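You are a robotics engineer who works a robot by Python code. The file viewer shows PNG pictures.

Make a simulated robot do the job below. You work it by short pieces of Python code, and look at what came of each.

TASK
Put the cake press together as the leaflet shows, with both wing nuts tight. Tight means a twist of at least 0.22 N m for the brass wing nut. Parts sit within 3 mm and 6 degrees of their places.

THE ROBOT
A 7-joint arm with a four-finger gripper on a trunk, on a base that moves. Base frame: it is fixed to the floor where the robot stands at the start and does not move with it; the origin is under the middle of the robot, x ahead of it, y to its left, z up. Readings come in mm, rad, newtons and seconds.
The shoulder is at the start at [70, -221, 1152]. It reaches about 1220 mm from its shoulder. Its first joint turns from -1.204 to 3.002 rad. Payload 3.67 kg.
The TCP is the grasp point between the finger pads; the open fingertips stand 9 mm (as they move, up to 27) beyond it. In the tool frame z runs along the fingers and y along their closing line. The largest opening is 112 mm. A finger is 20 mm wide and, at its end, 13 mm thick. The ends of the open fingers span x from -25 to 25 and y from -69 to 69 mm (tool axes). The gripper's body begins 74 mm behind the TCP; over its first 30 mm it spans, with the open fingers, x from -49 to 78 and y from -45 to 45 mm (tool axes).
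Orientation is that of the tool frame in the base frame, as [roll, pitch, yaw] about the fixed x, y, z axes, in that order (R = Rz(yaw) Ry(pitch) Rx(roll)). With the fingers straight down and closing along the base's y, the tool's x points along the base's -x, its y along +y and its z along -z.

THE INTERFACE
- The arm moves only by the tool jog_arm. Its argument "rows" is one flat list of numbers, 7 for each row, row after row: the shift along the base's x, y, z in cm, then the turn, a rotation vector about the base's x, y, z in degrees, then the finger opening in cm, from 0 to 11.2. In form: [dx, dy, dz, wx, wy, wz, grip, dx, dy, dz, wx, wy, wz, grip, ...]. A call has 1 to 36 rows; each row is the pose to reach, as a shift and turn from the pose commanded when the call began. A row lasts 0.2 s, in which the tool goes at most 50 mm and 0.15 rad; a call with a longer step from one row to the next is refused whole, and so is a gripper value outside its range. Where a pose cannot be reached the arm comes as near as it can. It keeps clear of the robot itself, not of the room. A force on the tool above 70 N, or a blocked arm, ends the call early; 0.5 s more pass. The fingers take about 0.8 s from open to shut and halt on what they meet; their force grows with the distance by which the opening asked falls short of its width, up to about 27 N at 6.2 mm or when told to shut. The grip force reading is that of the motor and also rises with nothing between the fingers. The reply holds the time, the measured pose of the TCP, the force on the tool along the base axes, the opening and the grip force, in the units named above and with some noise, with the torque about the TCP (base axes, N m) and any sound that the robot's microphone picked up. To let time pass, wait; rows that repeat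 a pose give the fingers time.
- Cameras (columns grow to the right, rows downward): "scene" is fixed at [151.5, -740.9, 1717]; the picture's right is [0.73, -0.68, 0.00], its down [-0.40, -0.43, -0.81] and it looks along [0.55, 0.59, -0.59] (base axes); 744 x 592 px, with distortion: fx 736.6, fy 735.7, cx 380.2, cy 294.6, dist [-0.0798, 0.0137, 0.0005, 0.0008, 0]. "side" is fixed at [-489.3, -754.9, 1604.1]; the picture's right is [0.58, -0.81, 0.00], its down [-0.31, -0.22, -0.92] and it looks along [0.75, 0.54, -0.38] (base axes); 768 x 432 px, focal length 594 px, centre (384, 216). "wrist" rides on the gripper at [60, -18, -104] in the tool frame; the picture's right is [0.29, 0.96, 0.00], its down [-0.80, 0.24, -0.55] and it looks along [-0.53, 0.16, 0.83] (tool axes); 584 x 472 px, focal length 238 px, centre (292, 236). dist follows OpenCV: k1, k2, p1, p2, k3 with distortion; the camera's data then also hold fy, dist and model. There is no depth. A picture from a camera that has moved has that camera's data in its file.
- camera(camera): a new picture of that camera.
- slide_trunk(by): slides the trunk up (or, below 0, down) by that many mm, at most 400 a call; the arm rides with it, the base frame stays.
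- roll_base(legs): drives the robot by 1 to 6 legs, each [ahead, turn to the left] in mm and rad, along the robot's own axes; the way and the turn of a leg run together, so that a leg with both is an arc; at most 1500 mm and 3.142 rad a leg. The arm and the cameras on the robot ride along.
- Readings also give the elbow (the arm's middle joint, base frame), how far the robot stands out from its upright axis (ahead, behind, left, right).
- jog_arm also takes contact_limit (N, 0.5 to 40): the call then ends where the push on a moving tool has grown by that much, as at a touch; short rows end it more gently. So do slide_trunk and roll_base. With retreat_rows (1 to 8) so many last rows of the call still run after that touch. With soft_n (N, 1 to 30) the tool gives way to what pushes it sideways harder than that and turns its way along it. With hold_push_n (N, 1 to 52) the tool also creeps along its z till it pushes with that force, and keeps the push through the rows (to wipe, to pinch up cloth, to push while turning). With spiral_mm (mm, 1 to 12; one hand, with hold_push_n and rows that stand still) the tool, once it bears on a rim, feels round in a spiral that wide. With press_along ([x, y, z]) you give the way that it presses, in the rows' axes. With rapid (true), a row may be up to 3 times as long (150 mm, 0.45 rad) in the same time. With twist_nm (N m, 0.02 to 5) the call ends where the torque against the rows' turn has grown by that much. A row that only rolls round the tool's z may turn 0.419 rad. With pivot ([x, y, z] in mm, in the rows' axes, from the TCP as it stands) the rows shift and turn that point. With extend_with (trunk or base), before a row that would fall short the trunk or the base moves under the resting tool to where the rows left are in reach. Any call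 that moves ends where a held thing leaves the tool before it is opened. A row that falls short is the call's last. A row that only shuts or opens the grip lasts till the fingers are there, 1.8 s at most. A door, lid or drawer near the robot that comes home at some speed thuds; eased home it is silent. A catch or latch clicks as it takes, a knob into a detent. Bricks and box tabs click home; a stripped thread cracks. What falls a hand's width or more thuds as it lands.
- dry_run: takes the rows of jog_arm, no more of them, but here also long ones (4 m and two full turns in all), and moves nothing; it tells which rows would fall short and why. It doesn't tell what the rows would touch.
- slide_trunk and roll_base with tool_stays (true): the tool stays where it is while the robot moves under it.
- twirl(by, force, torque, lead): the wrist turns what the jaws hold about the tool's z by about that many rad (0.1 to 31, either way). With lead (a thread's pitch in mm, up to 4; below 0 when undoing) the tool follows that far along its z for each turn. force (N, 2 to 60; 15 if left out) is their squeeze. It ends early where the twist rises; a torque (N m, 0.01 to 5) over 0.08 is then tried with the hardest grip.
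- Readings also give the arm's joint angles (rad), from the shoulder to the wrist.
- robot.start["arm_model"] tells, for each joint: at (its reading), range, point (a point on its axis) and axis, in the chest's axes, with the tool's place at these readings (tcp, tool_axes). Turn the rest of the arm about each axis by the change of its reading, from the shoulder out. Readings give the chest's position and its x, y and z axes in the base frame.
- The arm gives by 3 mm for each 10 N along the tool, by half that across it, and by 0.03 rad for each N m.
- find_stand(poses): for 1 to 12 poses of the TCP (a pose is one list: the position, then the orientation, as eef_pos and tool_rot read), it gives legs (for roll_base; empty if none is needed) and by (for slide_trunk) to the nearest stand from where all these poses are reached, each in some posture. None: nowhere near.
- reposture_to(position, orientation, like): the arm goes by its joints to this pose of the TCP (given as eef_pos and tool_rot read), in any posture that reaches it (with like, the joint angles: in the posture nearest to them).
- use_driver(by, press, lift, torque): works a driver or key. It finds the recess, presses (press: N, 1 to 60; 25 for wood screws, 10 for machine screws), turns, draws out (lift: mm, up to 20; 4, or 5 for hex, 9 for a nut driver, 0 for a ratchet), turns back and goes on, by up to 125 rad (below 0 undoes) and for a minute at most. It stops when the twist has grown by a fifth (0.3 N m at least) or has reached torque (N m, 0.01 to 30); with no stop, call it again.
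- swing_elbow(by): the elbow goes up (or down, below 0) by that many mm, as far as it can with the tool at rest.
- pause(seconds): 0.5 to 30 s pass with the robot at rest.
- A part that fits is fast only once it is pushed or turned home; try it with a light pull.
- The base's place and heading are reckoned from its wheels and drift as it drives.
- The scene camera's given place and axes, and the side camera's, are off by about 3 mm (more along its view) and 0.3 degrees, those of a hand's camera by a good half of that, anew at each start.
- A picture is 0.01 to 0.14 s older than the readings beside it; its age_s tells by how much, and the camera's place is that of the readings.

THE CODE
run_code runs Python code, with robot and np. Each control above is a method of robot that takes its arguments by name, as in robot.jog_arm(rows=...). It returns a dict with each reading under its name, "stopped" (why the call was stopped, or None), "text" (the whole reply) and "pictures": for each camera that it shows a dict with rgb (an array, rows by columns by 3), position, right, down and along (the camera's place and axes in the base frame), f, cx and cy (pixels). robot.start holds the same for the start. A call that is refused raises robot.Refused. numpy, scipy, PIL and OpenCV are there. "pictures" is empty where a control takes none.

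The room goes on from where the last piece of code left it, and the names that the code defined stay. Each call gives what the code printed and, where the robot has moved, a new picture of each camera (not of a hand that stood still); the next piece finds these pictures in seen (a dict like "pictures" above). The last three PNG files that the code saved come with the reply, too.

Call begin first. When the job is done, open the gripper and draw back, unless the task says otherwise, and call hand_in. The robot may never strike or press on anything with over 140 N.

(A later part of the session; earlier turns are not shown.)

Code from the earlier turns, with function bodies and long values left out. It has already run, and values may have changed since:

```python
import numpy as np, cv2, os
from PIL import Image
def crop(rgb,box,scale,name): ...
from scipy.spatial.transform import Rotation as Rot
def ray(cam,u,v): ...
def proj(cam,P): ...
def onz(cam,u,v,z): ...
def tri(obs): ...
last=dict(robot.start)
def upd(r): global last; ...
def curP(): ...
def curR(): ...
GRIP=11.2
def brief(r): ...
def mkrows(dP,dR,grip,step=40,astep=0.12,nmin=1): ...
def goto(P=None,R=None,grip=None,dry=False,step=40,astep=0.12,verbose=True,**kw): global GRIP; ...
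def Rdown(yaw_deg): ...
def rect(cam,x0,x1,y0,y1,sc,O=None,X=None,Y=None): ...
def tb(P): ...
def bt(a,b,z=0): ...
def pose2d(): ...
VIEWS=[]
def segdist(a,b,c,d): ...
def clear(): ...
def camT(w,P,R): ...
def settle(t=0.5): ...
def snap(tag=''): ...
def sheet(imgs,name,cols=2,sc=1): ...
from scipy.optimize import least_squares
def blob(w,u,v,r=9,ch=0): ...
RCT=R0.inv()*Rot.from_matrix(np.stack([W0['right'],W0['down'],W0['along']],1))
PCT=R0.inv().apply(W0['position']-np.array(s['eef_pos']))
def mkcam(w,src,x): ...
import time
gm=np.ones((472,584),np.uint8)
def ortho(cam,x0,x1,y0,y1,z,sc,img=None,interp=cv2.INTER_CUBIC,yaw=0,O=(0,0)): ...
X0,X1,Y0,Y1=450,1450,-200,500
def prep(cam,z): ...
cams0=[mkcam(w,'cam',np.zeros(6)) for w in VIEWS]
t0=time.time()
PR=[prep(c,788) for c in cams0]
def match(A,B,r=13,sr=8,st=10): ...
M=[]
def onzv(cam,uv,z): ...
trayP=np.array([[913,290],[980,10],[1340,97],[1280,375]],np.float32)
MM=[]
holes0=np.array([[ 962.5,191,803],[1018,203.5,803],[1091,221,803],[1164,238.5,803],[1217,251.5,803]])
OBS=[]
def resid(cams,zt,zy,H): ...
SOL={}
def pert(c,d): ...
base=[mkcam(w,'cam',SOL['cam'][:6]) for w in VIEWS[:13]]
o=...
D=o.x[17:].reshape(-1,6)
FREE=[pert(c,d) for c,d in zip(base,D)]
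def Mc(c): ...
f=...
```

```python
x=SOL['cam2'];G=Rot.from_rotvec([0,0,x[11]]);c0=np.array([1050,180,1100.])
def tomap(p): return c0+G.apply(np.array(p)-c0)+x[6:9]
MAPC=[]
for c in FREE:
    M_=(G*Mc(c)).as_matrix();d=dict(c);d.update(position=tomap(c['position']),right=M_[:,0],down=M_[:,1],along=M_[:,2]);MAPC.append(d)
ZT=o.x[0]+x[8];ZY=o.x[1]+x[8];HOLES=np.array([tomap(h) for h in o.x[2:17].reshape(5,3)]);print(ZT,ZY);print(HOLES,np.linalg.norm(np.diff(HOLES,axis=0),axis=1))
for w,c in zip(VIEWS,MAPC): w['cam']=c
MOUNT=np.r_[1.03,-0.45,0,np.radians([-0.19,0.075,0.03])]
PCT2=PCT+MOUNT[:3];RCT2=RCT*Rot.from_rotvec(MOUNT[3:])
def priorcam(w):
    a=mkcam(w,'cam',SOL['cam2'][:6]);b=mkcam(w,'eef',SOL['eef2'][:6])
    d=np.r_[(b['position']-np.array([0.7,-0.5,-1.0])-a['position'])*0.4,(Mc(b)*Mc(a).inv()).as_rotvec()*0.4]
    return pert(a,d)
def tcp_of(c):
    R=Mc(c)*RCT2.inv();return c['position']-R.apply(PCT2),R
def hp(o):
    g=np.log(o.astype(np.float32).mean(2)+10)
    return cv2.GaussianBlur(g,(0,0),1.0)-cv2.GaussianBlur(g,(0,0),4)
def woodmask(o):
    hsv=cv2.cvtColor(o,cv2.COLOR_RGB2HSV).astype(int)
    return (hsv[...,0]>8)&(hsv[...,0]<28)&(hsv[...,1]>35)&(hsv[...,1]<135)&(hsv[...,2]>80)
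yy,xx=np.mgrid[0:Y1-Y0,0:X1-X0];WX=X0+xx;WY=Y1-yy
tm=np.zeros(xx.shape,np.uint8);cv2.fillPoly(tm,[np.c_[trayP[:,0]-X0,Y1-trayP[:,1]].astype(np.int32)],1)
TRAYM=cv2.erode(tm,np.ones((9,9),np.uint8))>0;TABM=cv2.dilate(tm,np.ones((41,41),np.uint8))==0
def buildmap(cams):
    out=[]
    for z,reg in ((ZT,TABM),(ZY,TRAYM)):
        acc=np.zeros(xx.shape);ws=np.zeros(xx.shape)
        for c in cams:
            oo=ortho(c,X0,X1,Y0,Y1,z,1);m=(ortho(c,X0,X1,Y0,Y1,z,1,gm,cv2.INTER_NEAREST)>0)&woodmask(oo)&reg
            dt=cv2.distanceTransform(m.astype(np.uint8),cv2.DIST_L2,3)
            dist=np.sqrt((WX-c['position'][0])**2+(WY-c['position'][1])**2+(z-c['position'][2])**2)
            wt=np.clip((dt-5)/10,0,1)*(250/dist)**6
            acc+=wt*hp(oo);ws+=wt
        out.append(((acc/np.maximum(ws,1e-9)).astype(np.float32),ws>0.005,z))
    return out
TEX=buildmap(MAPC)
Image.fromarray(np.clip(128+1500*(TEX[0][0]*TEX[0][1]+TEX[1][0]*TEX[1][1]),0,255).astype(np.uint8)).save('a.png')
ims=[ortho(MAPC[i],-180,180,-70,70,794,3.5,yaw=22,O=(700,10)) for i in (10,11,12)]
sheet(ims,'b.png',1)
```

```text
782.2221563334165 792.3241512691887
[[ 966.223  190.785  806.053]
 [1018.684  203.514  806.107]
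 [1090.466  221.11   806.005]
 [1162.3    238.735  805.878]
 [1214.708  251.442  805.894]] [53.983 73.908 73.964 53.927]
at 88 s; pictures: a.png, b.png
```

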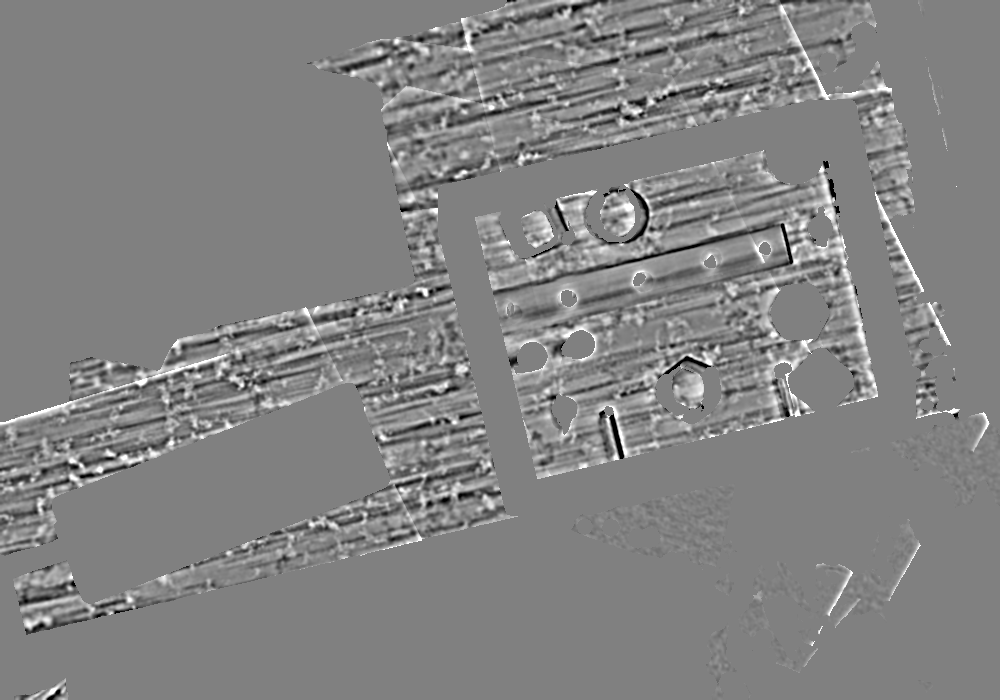

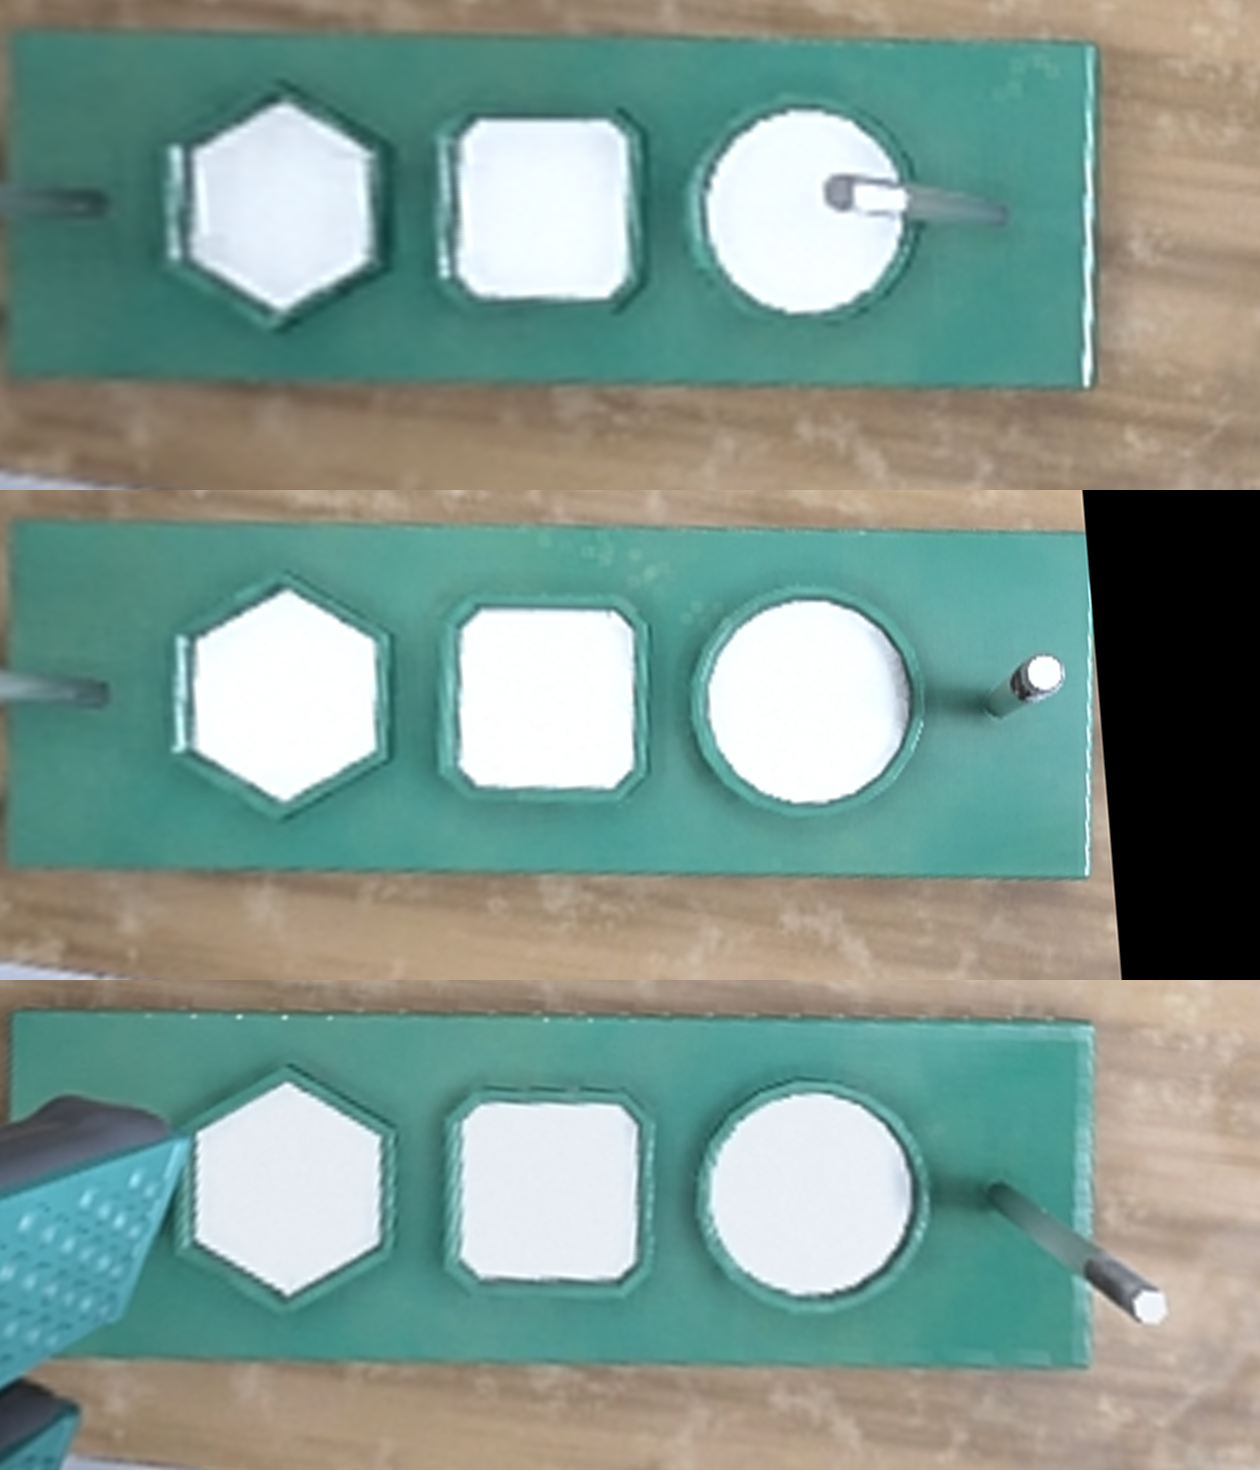

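```python
def localize(w,mask=None,verbose=True,init=None,sp=0.7,sr_=0.0012):
    pc=priorcam(w);c=pc if init is None else init
    if mask is None: mask=gm
    for it in range(2):
        UV=[];PW=[]
        ctr=c['position'][:2]+c['along'][:2]*80
        x0=int(np.clip(ctr[0]-260,X0,X1-100));x1=int(np.clip(ctr[0]+260,X0+100,X1));y0=int(np.clip(ctr[1]-260,Y0,Y1-100));y1=int(np.clip(ctr[1]+260,Y0+100,Y1))
        for tex,ok,z in TEX:
            a=tex[Y1-y1:Y1-y0,x0-X0:x1-X0];ma=ok[Y1-y1:Y1-y0,x0-X0:x1-X0]
            oo=ortho(c,x0,x1,y0,y1,z,1);m=(ortho(c,x0,x1,y0,y1,z,1,mask,cv2.INTER_NEAREST)>0)&woodmask(oo)
            m=cv2.erode(m.astype(np.uint8),np.ones((27,27),np.uint8))&cv2.erode(ma.astype(np.uint8),np.ones((19,19),np.uint8))
            b=hp(oo);r=10;sr=4 if it==0 else 2
            for y in range(20,a.shape[0]-20,9):
                for x in range(20,a.shape[1]-20,9):
                    if not m[y,x]: continue
                    cc=cv2.matchTemplate(b[y-r-sr:y+r+sr+1,x-r-sr:x+r+sr+1],a[y-r:y+r+1,x-r:x+r+1],cv2.TM_CCOEFF_NORMED)
                    iy,ix=np.unravel_index(cc.argmax(),cc.shape)
                    if cc[iy,ix]<0.75 or not(0<iy<2*sr and 0<ix<2*sr): continue
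                    p=cc[iy-1:iy+2,ix-1:ix+2];hxy=(p[2,2]+p[0,0]-p[0,2]-p[2,0])/4
                    H=np.array([[p[1,2]+p[1,0]-2*p[1,1],hxy],[hxy,p[2,1]+p[0,1]-2*p[1,1]]])
                    if np.linalg.eigvalsh(-H)[0]<0.04: continue
                    d=-np.linalg.solve(H,[(p[1,2]-p[1,0])/2,(p[2,1]-p[0,1])/2])
                    PW.append((x0+x,y1-y,z));UV.append((x0+x+ix-sr+d[0],y1-(y+iy-sr+d[1]),z))
        if len(PW)<4:
            if verbose: print('loc: few matches',len(PW))
            w['cam']=pc;w['nm']=len(PW);return pc
        PW=np.array(PW);UV=proj(c,np.array(UV))
        def f(d):
            e=(onzv(pert(pc,d),UV,PW[:,2])-PW)[:,:2].ravel()/0.3
            e=np.sign(e)*np.sqrt(np.log1p((e/0.7)**2))*0.7
            return np.r_[e,d[:3]/sp,d[3:]/sr_]
        d0=np.r_[c['position']-pc['position'],(Mc(c)*Mc(pc).inv()).as_rotvec()]
        if it==0:
            e=(onzv(c,UV,PW[:,2])-PW)[:,:2];d0[:2]-=np.median(e,0)
        oo=least_squares(f,d0,x_scale=[1,1,1,.003,.003,.003]);c=pert(pc,oo.x)
    e=(onzv(c,UV,PW[:,2])-PW)[:,:2]
    if verbose: print('loc n',len(PW),'med',np.round(np.median(abs(e)),3),'d',oo.x[:3].round(2),np.degrees(oo.x[3:]).round(2))
    w['cam']=c;w['nm']=len(PW);return c
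t0=time.time()
n0=len(VIEWS)
BA=21.3
bu=np.array([np.cos(np.radians(BA)),np.sin(np.radians(BA)),0]);bv=np.cross([0,0,1],bu)
BC=np.array([677.5,1.5,0])
for (u,v,z,yaw) in [(60,0,935,-85),(-70,10,935,-85),(-80,0,935,-175),(-60,-10,935,-265),(70,-10,935,-265)]:
    r=goto(BC+u*bu+v*bv+[0,0,z],Rdown(yaw));clear();w=snap('base');localize(w)
print(time.time()-t0)
ims=[ortho(v['cam'],-165,165,-55,55,794,3.5,yaw=BA,O=BC) for v in VIEWS[n0:]]
sheet(ims[:3],'a.png',1);sheet(ims[3:],'b.png',1)
```

```text
t 89.1 pos [734.2, 24.4, 932.4] rot [-3.132, -0.002, 1.658] F [0.3, 0.3, -0.4] T [0.02, 0.0, -0.01] w 112.1 gf 0.0 stop None
clear fore 226 upper 381 elbow [ 459.6  141.5 1528.8] joints [2.644, 0.857, -0.194, 2.065, 1.95, 0.656, -1.946]
loc n 149 med 0.05 d [-0.05 -1.13 -0.23] [-0.06  0.02 -0.06]
t 91.0 pos [604.9, -12.4, 935.9] rot [3.138, -0.004, 1.66] F [0.4, 0.3, 0.1] T [0.01, 0.0, -0.03] w 112.1 gf 0.1 stop None
clear fore 234 upper 398 elbow [ 401.9  180.9 1552.2] joints [2.847, 0.869, -0.545, 2.037, 2.094, 0.576, -2.295]
loc n 118 med 0.051 d [ 0.08 -0.85  1.43] [-0.04  0.02 -0.05]
t 94.9 pos [602.5, -31.2, 934.8] rot [-3.14, 0.005, 0.084] F [-0.3, -1.2, -0.4] T [0.0, -0.01, 0.0] w 112.1 gf 0.1 stop None
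clear fore 249 upper 398 elbow [ 498.7  172.2 1579.8] joints [2.669, 0.702, -0.569, 1.99, 2.513, 0.433, -1.058]
loc n 96 med 0.041 d [-0.34 -0.12  0.47] [-0.01  0.03  0.01]
t 98.7 pos [626.3, -30.4, 935.4] rot [3.141, -0.005, -1.479] F [0.7, 0.3, 0.1] T [0.0, 0.02, 0.02] w 112.1 gf 0.1 stop None
clear fore 252 upper 397 elbow [ 511.1  168.1 1581.9] joints [2.646, 0.686, -0.527, 1.99, 2.517, 0.428, 0.539]
loc n 180 med 0.056 d [-0.41  0.12  0.15] [ 0.    0.02 -0.07]
t 101.2 pos [741.1, 17.0, 936.1] rot [-3.14, 0.004, -1.488] F [-0.2, -0.5, -1.1] T [0.01, 0.03, -0.02] w 112.1 gf 0.1 stop None
clear fore 236 upper 396 elbow [ 583.8  167.  1588.5] joints [2.543, 0.579, -0.316, 2.046, 2.454, 0.412, 0.819]
loc n 199 med 0.05 d [ 0.5  -0.74  0.66] [-0.08 -0.01 -0.05]
14.621875047683716
at 102 s; pictures: scene, wrist, side, a.png, b.png
```

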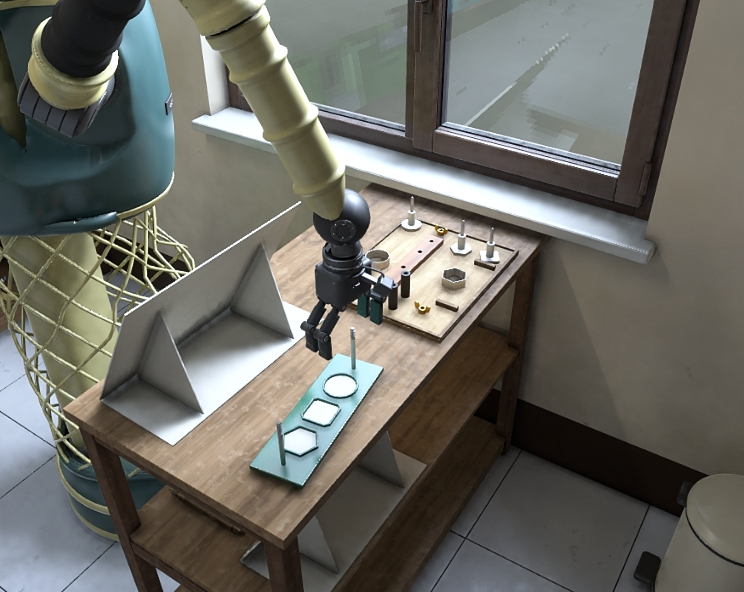

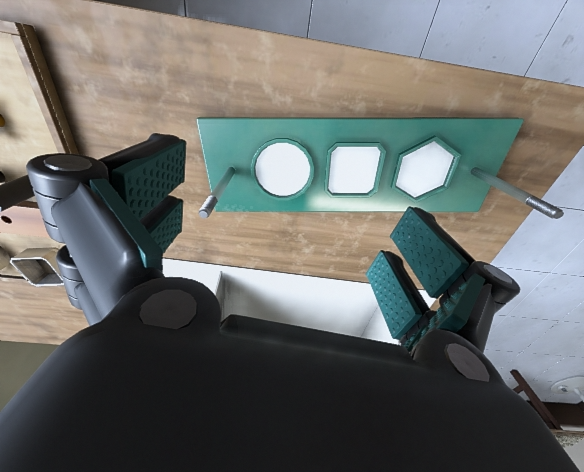

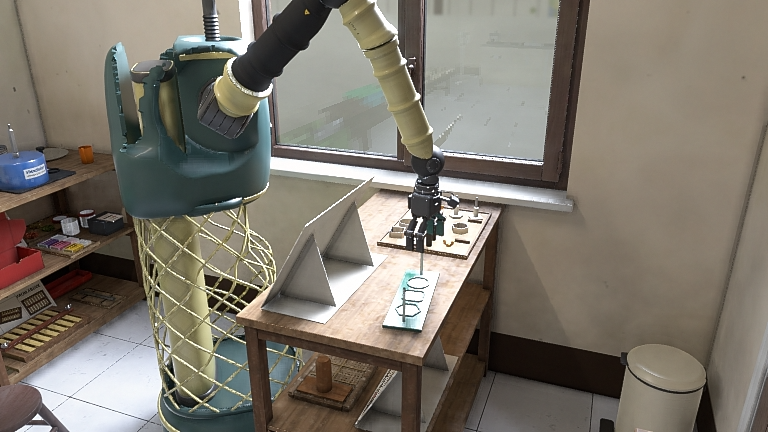

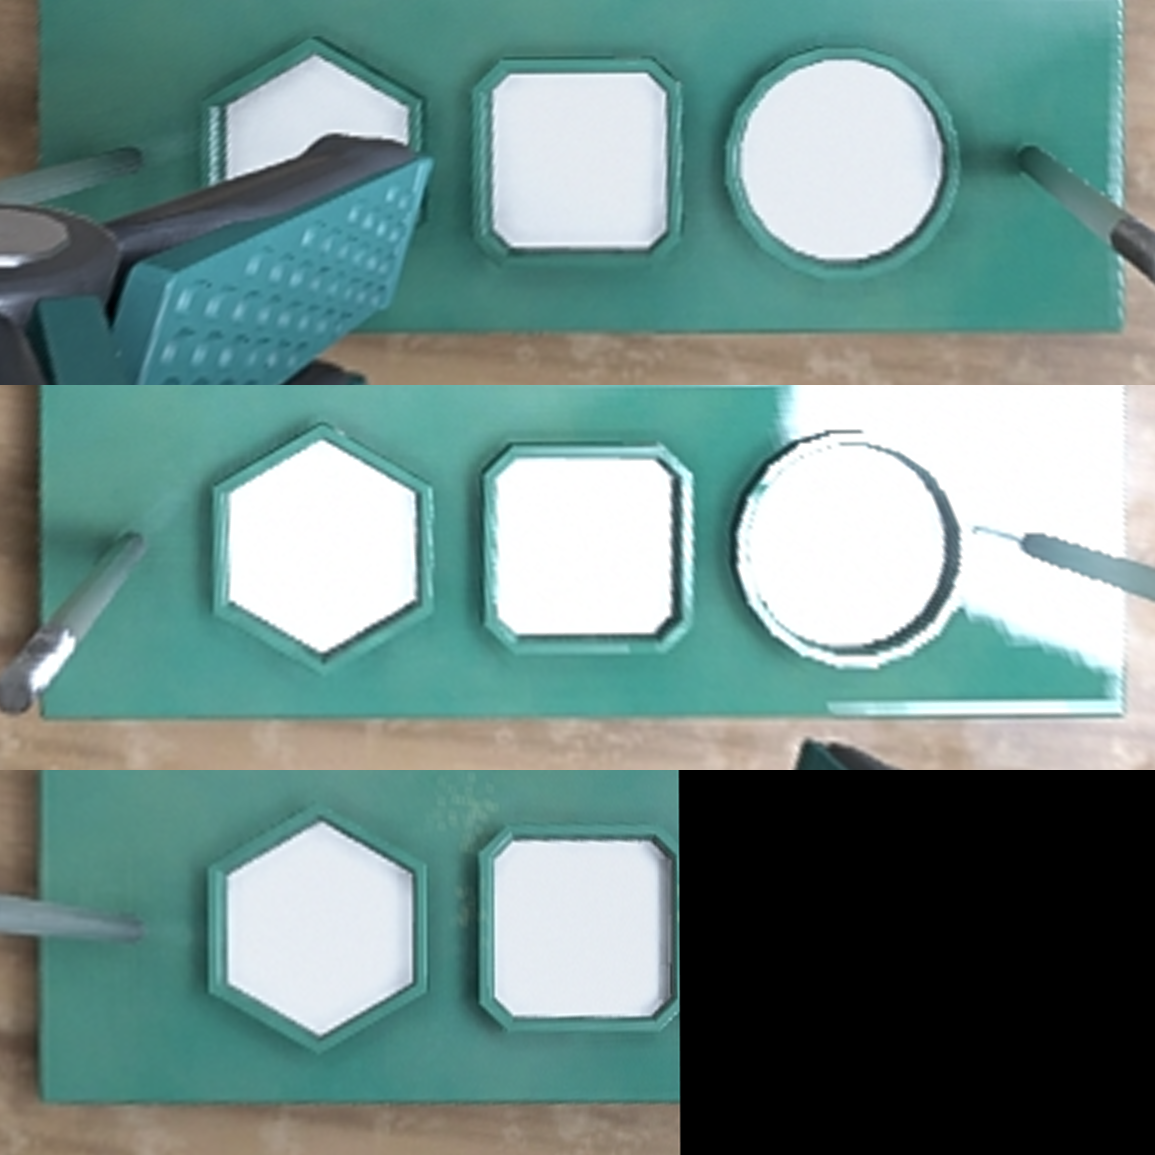

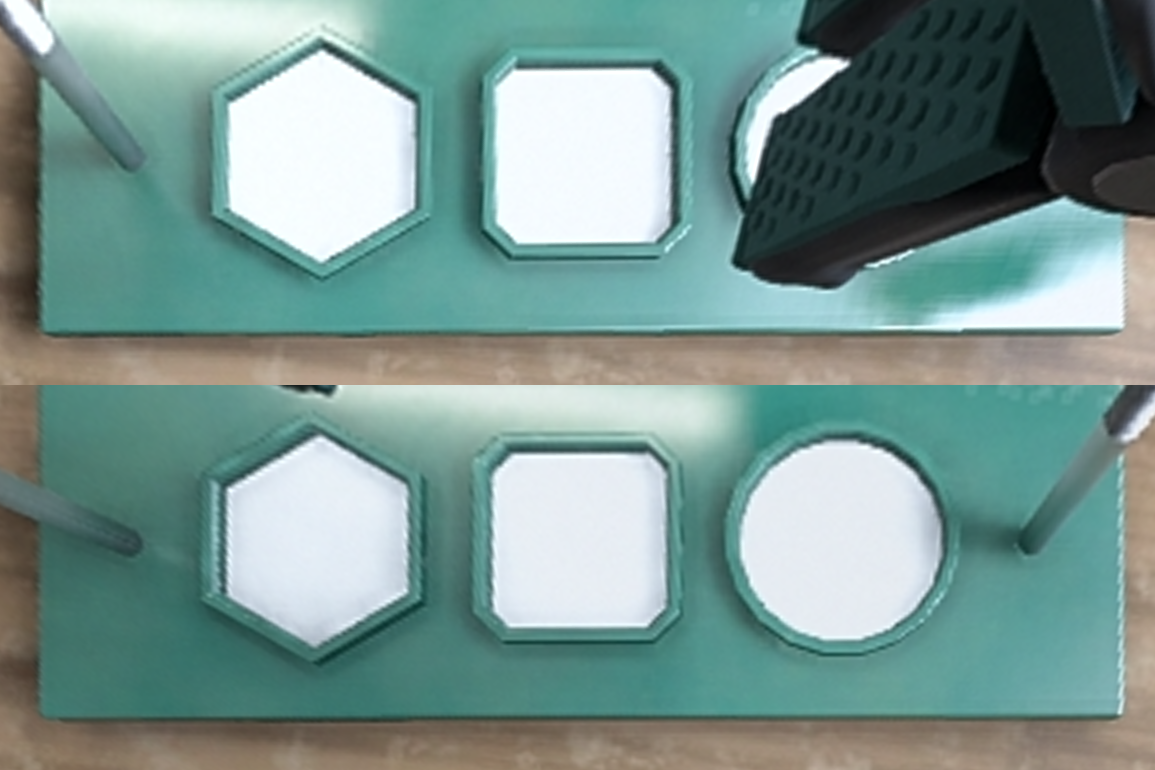

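```python
from scipy.ndimage import map_coordinates, gaussian_filter1d
BC=BC+1.3*bu+9.4*bv
def shape(kind,a,ch=5):
    # a: half width across flats / radius. polygon, counter-clockwise. hex has flats normal to local x
    if kind=='hex':
        t=np.radians(30+60*np.arange(6));return np.c_[np.cos(t),np.sin(t)]*a/np.cos(np.radians(30))
    if kind=='sq':
        return np.array([(a,a-ch),(a-ch,a),(-a+ch,a),(-a,a-ch),(-a,-a+ch),(-a+ch,-a),(a-ch,-a),(a,-a+ch)])
    t=np.radians(np.arange(0,360,7.5));return np.c_[np.cos(t),np.sin(t)]*a
def samples(kind,a,ch=5,n=8):
    V=shape(kind,a,ch);P=[];N=[]
    if kind=='rd': return V,V/a
    for i in range(len(V)):
        if kind=='sq' and i%2==0: continue
        p,q=V[i],V[(i+1)%len(V)];e=(q-p)/np.linalg.norm(q-p)
        for t in np.linspace(.12,.88,n): P.append(p+t*(q-p));N.append([e[1],-e[0]])
    return np.array(P),np.array(N)
def place(P2,x,y,z,th):
    c,s_=np.cos(np.radians(th)),np.sin(np.radians(th));P2=np.atleast_2d(P2)
    return np.c_[x+c*P2[:,0]-s_*P2[:,1],y+s_*P2[:,0]+c*P2[:,1],np.broadcast_to(z,len(P2))]
def findedges(c,img,P,N,rng=2.5,pol=0,thr=8,mask=None):
    # P 3D points, N 3D outward directions; returns pixel of the edge, image normal, ok
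    uv=proj(c,P);T=np.cross([0,0,1],N);t=proj(c,P+T*.5)-uv;n=np.c_[t[:,1],-t[:,0]];n/=np.linalg.norm(n,axis=1)[:,None]
    n*=np.sign(((proj(c,P+N*.5)-uv)*n).sum(1))[:,None];t=np.c_[-n[:,1],n[:,0]]
    ss=np.arange(-rng-1,rng+1.01,.25);pr=0
    for k in (-1,0,1):
        q=uv[:,None]+ss[None,:,None]*n[:,None]+k*t[:,None]
        pr=pr+map_coordinates(img,[q[...,1],q[...,0]],order=1,mode='nearest')/3
    g=gaussian_filter1d(pr,2,axis=1,order=1)*4
    g=abs(g) if pol==0 else g*pol
    g=g[:,4:-4];s2=ss[4:-4];i=g.argmax(1);ok=(i>0)&(i<len(s2)-1);i=np.clip(i,1,len(s2)-2);k=np.arange(len(P))
    den=g[k,i-1]+g[k,i+1]-2*g[k,i];off=s2[i]+.25*.5*(g[k,i-1]-g[k,i+1])/np.where(den==0,-1,den)
    ok&=g[k,i]>thr
    m=gm if mask is None else mask
    ins=(uv[:,0]>4)&(uv[:,0]<m.shape[1]-5)&(uv[:,1]>4)&(uv[:,1]<m.shape[0]-5);ok&=ins
    ok[ins]&=m[uv[ins,1].astype(int),uv[ins,0].astype(int)]>0
    return uv+off[:,None]*n,n,ok
def draw(c,curves,box=None,sc=5,col=(255,0,0)):
    allp=np.vstack([proj(c,P) for P in curves])
    if box is None: box=(int(allp[:,0].min()-20),int(allp[:,1].min()-20),int(allp[:,0].max()+20),int(allp[:,1].max()+20))
    im=Image.fromarray(c['rgb']).crop(box);im=np.array(im.resize((int(im.width*sc),int(im.height*sc)),Image.BICUBIC))
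    for k,P in enumerate(curves):
        q=(proj(c,P)+.5-box[:2])*sc-.5
        cv2.polylines(im,[np.round(q*16).astype(np.int32)],len(P)>2,col[k] if isinstance(col,list) else col,1,cv2.LINE_AA,4)
    return im
SEATU=dict(hex=-74,sq=0,rd=74)
bviews=[VIEWS[i]['cam'] for i in (11,12,13,15,16,17)]
def seatpts(x,k,c):
    a=dict(hex=x[5],sq=x[6],rd=x[7])[k];P2,N2=samples(k,a);P2=P2+[SEATU[k]*x[8],0]
    P=place(P2,x[0],x[1],x[3],x[2]);N=place(N2,0,0,0,x[2])
    near=((c['position']-P)*N).sum(1)>0
    P[near,2]=x[4];return P,N
x=np.array([BC[0],BC[1],BA,794,798,27,26,29.7,1])
for it in range(3):
    E=[]
    for c in bviews:
        for k in SEATU:
            P,N=seatpts(x,k,c);E.append((c,k,*findedges(c,c['rgb'][...,0].astype(float),P,N,2,-1,25)))
    f=lambda x:np.concatenate([((proj(c,seatpts(x,k,c)[0])-e)*n).sum(1)[ok] for c,k,e,n,ok in E])
    oo=least_squares(f,x,loss='soft_l1',f_scale=.2,x_scale=[1,1,.3,1,1,1,1,1,.01]);x=oo.x;print(x,np.median(abs(oo.fun)),len(oo.fun))
SEATFIT=x.copy();BC=np.array([x[0],x[1],0]);BA=x[2];bu=np.array([np.cos(np.radians(BA)),np.sin(np.radians(BA)),0]);bv=np.cross([0,0,1],bu)
def postcurves(u,z0,z1,r=4):
    p=BC+u*bu
    return [place(shape('rd',r),p[0],p[1],z,0) for z in (z0,z1)]
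print(tri([(VIEWS[17]['cam'],204,214),(VIEWS[12]['cam'],403,158),(VIEWS[11]['cam'],266,25)]),BC+128*bu)
```

```text
[674.919  10.967  21.351 795.475 798.244  26.459  24.95   28.592   1.001] 0.08198272741054845 620
[674.926  10.972  21.354 795.493 798.282  26.463  24.966  28.584   1.001] 0.08457579532342796 631
[674.926  10.972  21.354 795.492 798.282  26.463  24.966  28.584   1.001] 0.08429127146571959 631
(array([794.012,  57.688, 890.242]), array([0.321, 0.6  , 0.723])) [794.139  57.58    0.   ]
at 102 s; pictures: none, as the robot has not moved
```

```python
TEX=buildmap([v['cam'] for v in VIEWS])
def T(*obs):
    P,e=tri([(VIEWS[i]['cam'],u,v) for i,u,v in obs]);return P.round(1),e.round(1)
k=1/1.3
print('hex plunger tip',T((5,476*k,235*k),(7,660*k,(716-442)*k),(9,680*k,155*k),(4,266*k,(922-884)*k)))
print('sq plunger tip',T((5,581*k,248*k),(9,654*k,233*k),(2,550*k,(708-442)*k)))
print('rd plunger tip',T((5,229*k,116*k),(8,(1205-759)*k,(517-442)*k),(1,(1356-759)*k,209*k)))
print('spacer1',T((7,267*k,(719-442)*k),(9,360*k,167*k),(6,(1079-759)*k,365*k)))
print('spacer2',T((7,333*k,(713-442)*k),(9,414*k,159*k),(6,(1086-759)*k,321*k)))
print('nut2',T((7,319*k,(748-442)*k),(9,387*k,212*k),(6,(1146-759)*k,327*k)))
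print('nut1',T((7,686*k,(568-442)*k),(9,699*k,45*k),(5,377*k,123*k)))
ims=[]
for O,vs in (((1142,110),(3,4,6,7)),((1074,288),(0,1,2,7)),((988,274),(0,2,7,8))):
    ims+=[ortho(VIEWS[i]['cam'],-45,45,-45,45,816,4,O=O) for i in vs]
sheet(ims,'a.png',4)
```

```text
hex plunger tip (array([1248.5,  189.1,  873.9]), array([0.5, 1.2, 0.4, 1.2]))
sq plunger tip (array([1270.7,  121.2,  873.2]), array([0.8, 1.7, 1.6]))
rd plunger tip (array([1243.2,  344.8,  873.5]), array([0.3, 0.5, 0.3]))
spacer1 (array([982.4, 144.4, 849.5]), array([1.1, 0.5, 0.8]))
spacer2 (array([1031.4,  156.4,  849.5]), array([0.6, 0.5, 0.4]))
nut2 (array([1015.5,   90.9,  801.5]), array([1.1, 0.5, 0.7]))
nut1 (array([1271.4,  272.2,  802.6]), array([1.1, 0.8, 0.3]))
at 102 s; pictures: a.png
```

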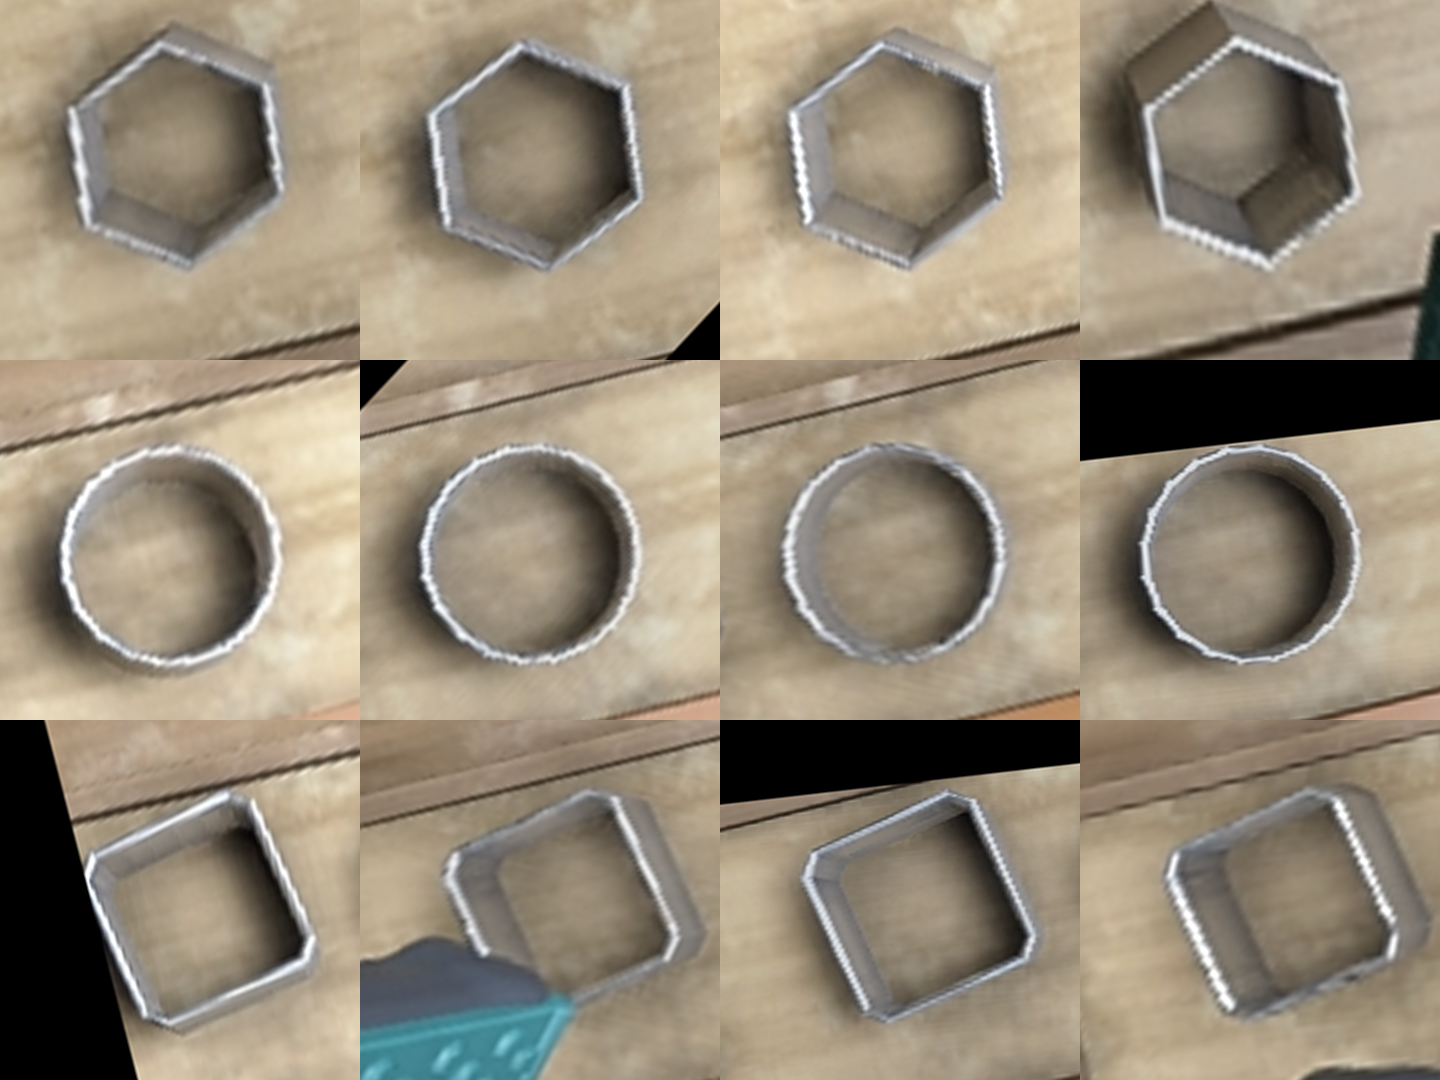

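```python
def findridge(c,img,P,N,rng=2.5,thr=3,mask=None,sig=0.9):
    uv=proj(c,P);T_=np.cross([0,0,1],N);t=proj(c,P+T_*.5)-uv;n=np.c_[t[:,1],-t[:,0]];n/=np.linalg.norm(n,axis=1)[:,None];t=np.c_[-n[:,1],n[:,0]]
    ss=np.arange(-rng-4,rng+4.01,.25);pr=0
    for k in (-1.5,-.75,0,.75,1.5):
        q=uv[:,None]+ss[None,:,None]*n[:,None]+k*t[:,None]
        pr=pr+map_coordinates(img,[q[...,1],q[...,0]],order=1,mode='nearest')/5
    g=-gaussian_filter1d(pr,4*sig,axis=1,order=2)*16*sig**2
    g=g[:,16:-16];s2=ss[16:-16];i=g.argmax(1);ok=(i>0)&(i<len(s2)-1);i=np.clip(i,1,len(s2)-2);k=np.arange(len(P))
    den=g[k,i-1]+g[k,i+1]-2*g[k,i];off=s2[i]+.125*(g[k,i-1]-g[k,i+1])/np.where(den==0,-1,den);ok&=g[k,i]>thr
    m=gm if mask is None else mask
    ins=(uv[:,0]>4)&(uv[:,0]<m.shape[1]-5)&(uv[:,1]>4)&(uv[:,1]<m.shape[0]-5);ok&=ins
    ok[ins]&=m[uv[ins,1].astype(int),uv[ins,0].astype(int)]>0
    return uv+off[:,None]*n,n,ok
def fitrim(kind,x0,cams,free=(0,1,2,3,4),masks=None,rng=2.5):
    x=np.array(x0,float);free=[i for i in free if not(kind=='rd' and i==3)]
    def pts(x):
        P2,N2=samples(kind,x[4],4.5);return place(P2,x[0],x[1],x[2],x[3]),place(N2,0,0,0,x[3])
    for it in range(4):
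        P,N=pts(x);E=[(c,*findridge(c,c['rgb'][...,2].astype(float),P,N,rng if it<2 else 1.5,mask=None if masks is None else masks[i])) for i,c in enumerate(cams)]
        def f(y):
            z=x.copy();z[free]=y;P=pts(z)[0]
            return np.concatenate([((proj(c,P)-e)*n).sum(1)[ok] for c,e,n,ok in E])
        oo=least_squares(f,x[free],loss='soft_l1',f_scale=.2);x[free]=oo.x
    print(kind,x,'med',np.median(abs(oo.fun)).round(3),len(oo.fun));return x
tv=[VIEWS[i]['cam'] for i in range(10)]
MOULD={'hex':fitrim('hex',[1141,116.5,816,7,24],tv),'rd':fitrim('rd',[1071.5,284.5,816,0,26.5],tv),'sq':fitrim('sq',[993,272.5,816,23,22.5],tv)}
r=goto([900,70,1000],Rdown(-180));r=goto([1100,300,1000],Rdown(-165.3));clear()
r=goto([1090,425,860],Rdown(-165.3),grip=6);clear();w=snap('fing');c=localize(w)
```

```text
hex [1140.888  115.572  813.608    8.127   24.606] med 0.095 458
rd [1071.955  284.728  813.229    0.      26.664] med 0.114 402
sq [992.101 272.469 812.865  24.741  23.121] med 0.093 220
t 104.8 pos [905.5, 69.8, 998.4] rot [-3.14, 0.006, -0.001] F [0.6, 0.5, -0.2] T [-0.01, 0.01, 0.0] w 112.1 gf 0.1 stop None
t 107.0 pos [1098.5, 303.5, 999.9] rot [-3.141, -0.006, 0.257] F [-0.7, -0.7, 0.3] T [0.05, 0.01, 0.02] w 112.1 gf 0.0 stop None
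clear fore 285 upper 398 elbow [ 788.2  227.1 1582.2] joints [2.342, 0.262, 0.513, 2.035, 2.19, 0.67, 0.075]
t 108.5 pos [1091.6, 424.8, 859.9] rot [-3.139, -0.004, 0.255] F [0.3, 0.9, -0.8] T [-0.01, 0.0, -0.01] w 60.0 gf 0.0 stop None
clear fore 267 upper 404 elbow [ 949.1  347.8 1539.4] joints [2.215, -0.122, 0.417, 2.094, 2.059, 0.29, 0.447]
loc n 189 med 0.056 d [-0.08 -0.42 -0.75] [ 0.01 -0.07  0.03]
at 109 s; pictures: scene, wrist, side
```

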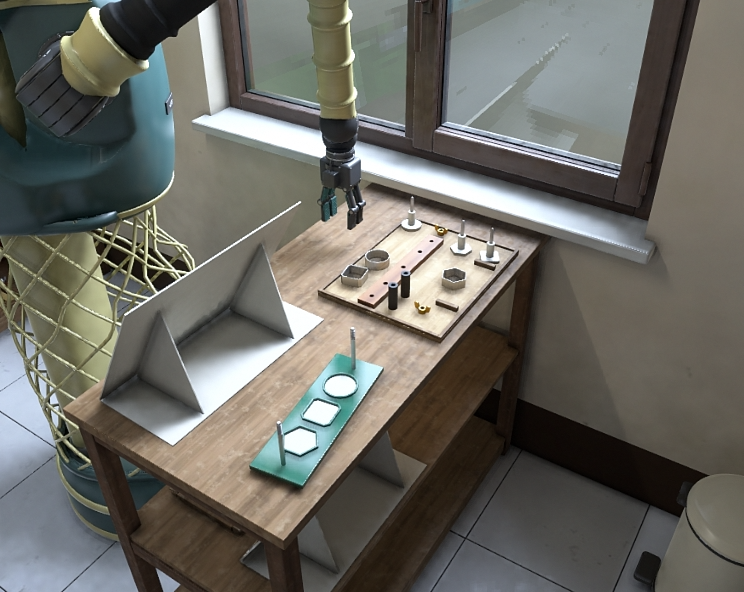

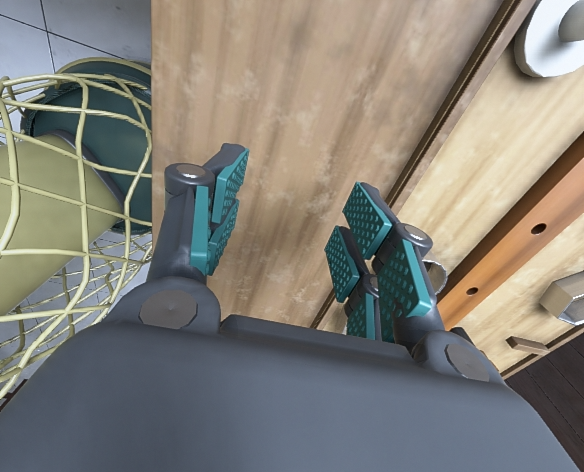

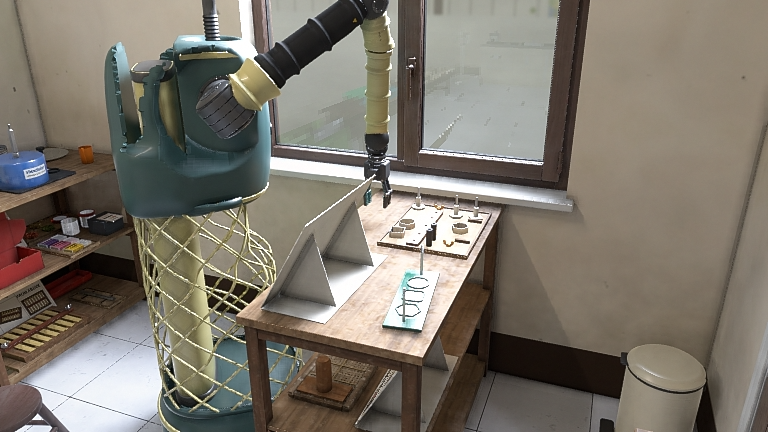

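```python
def grip(g,n=2,verbose=True):
    global GRIP
    GRIP=g
    r=upd(robot.jog_arm(rows=[0,0,0,0,0,0,float(g)]*n))
    if verbose: brief(r)
    return r
def rel(d,rv=(0,0,0),n=None,step=40,g=None,verbose=True,**kw):
    global GRIP
    if g is not None: GRIP=g
    rows=mkrows(np.array(d,float),Rot.from_rotvec(np.radians(rv)),GRIP,step,nmin=n or 1)
    r=upd(robot.jog_arm(rows=rows,**kw))
    if verbose: brief(r)
    return r
FP={}
rel([0,0,-40])
for g in (8,7,6,5,4,3,2,1,0.4):
    grip(g,verbose=False);w=snap('f');VIEWS.pop();FP[g]=w;print(g,w['g'],last['gripper_force'])
sheet([FP[g]['rgb'][110:360,130:470] for g in FP],'a.png',3,1.5)
grip(5)
f0=settle();print(f0['ft_force'])
r=rel([0,0,-20],n=20,contact_limit=3);print(r['text'])
w=snap('touch');brief(last);c=localize(w);print(tcp_of(c)[0]-[0,0,ZT])
r=rel([0,0,10])
```

```text
t 110.4 pos [1092.7, 421.3, 818.7] rot [-3.142, 0.001, 0.262] F [0.6, 0.1, -0.4] T [0.03, 0.03, -0.02] w 60.0 gf 0.0 stop None
8 80.0 0.1
7 70.1 0.0
6 59.7 0.0
5 50.2 0.1
4 39.9 0.0
3 29.9 0.0
2 19.7 0.0
1 10.0 0.1
0.4 3.8 0.0
t 123.8 pos [1091.1, 423.1, 818.3] rot [3.137, -0.003, 0.26] F [0.1, 0.7, 0.1] T [0.0, 0.0, -0.03] w 49.5 gf 0.1 stop None
[-0.5, 1.1, -0.3]
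t 128.2 pos [1089.9, 423.1, 806.1] rot [3.139, -0.003, 0.26] F [0.0, -0.2, 1.0] T [0.0, -0.01, -0.03] w 49.5 gf 0.0 stop stopped in row 17: the force on the tool changed by as much as was asked; the commanded pose now lies on the row's line, as far along as the tool got
time_s: 128.2
eef_pos: [1089.9, 423.1, 806.1]
tool_rot: [3.139, -0.003, 0.26]
ft_force: [0.0, -0.2, 1.0]
torque: [0.0, -0.01, -0.03]
grip_width: 49.5
gripper_force: 0.0
joint angles: [2.143, -0.223, 0.337, 2.054, 2.007, 0.183, 0.524]
elbow: [990.7, 375.9, 1497.5]
joints allow a turn about the tool's z of: [3.142, -3.665]
trunk travel left (down, up): [-701.0, 139.0]
robot x, y, heading: [661.3, 781.4, -0.71]
stands out: [623.0, 280.0, 300.0, 302.0]
chest position: [664.6, 782.0, 1252.8]
chest axes: [[0.7583, -0.652, -0.0002], [0.652, 0.7583, 0.0001], [0.0, -0.0002, 1.0]]
stopped in row 17: the force on the tool changed by as much as was asked; the commanded pose now lies on the row's line, as far along as the tool got
t 128.7 pos [1089.8, 423.1, 806.1] rot [3.137, -0.003, 0.26] F [0.4, 1.0, 0.8] T [0.0, 0.05, 0.0] w 49.5 gf 0.1 stop None
loc n 63 med 0.064 d [-0.01 -0.81 -0.18] [-0.01 -0.    0.11]
[1089.582  423.197   25.179]
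t 129.3 pos [1087.8, 423.8, 818.3] rot [3.137, -0.003, 0.26] F [-0.1, 0.6, 0.5] T [0.01, 0.0, -0.01] w 49.5 gf 0.1 stop None
at 129 s; pictures: scene, wrist, side, a.png
```

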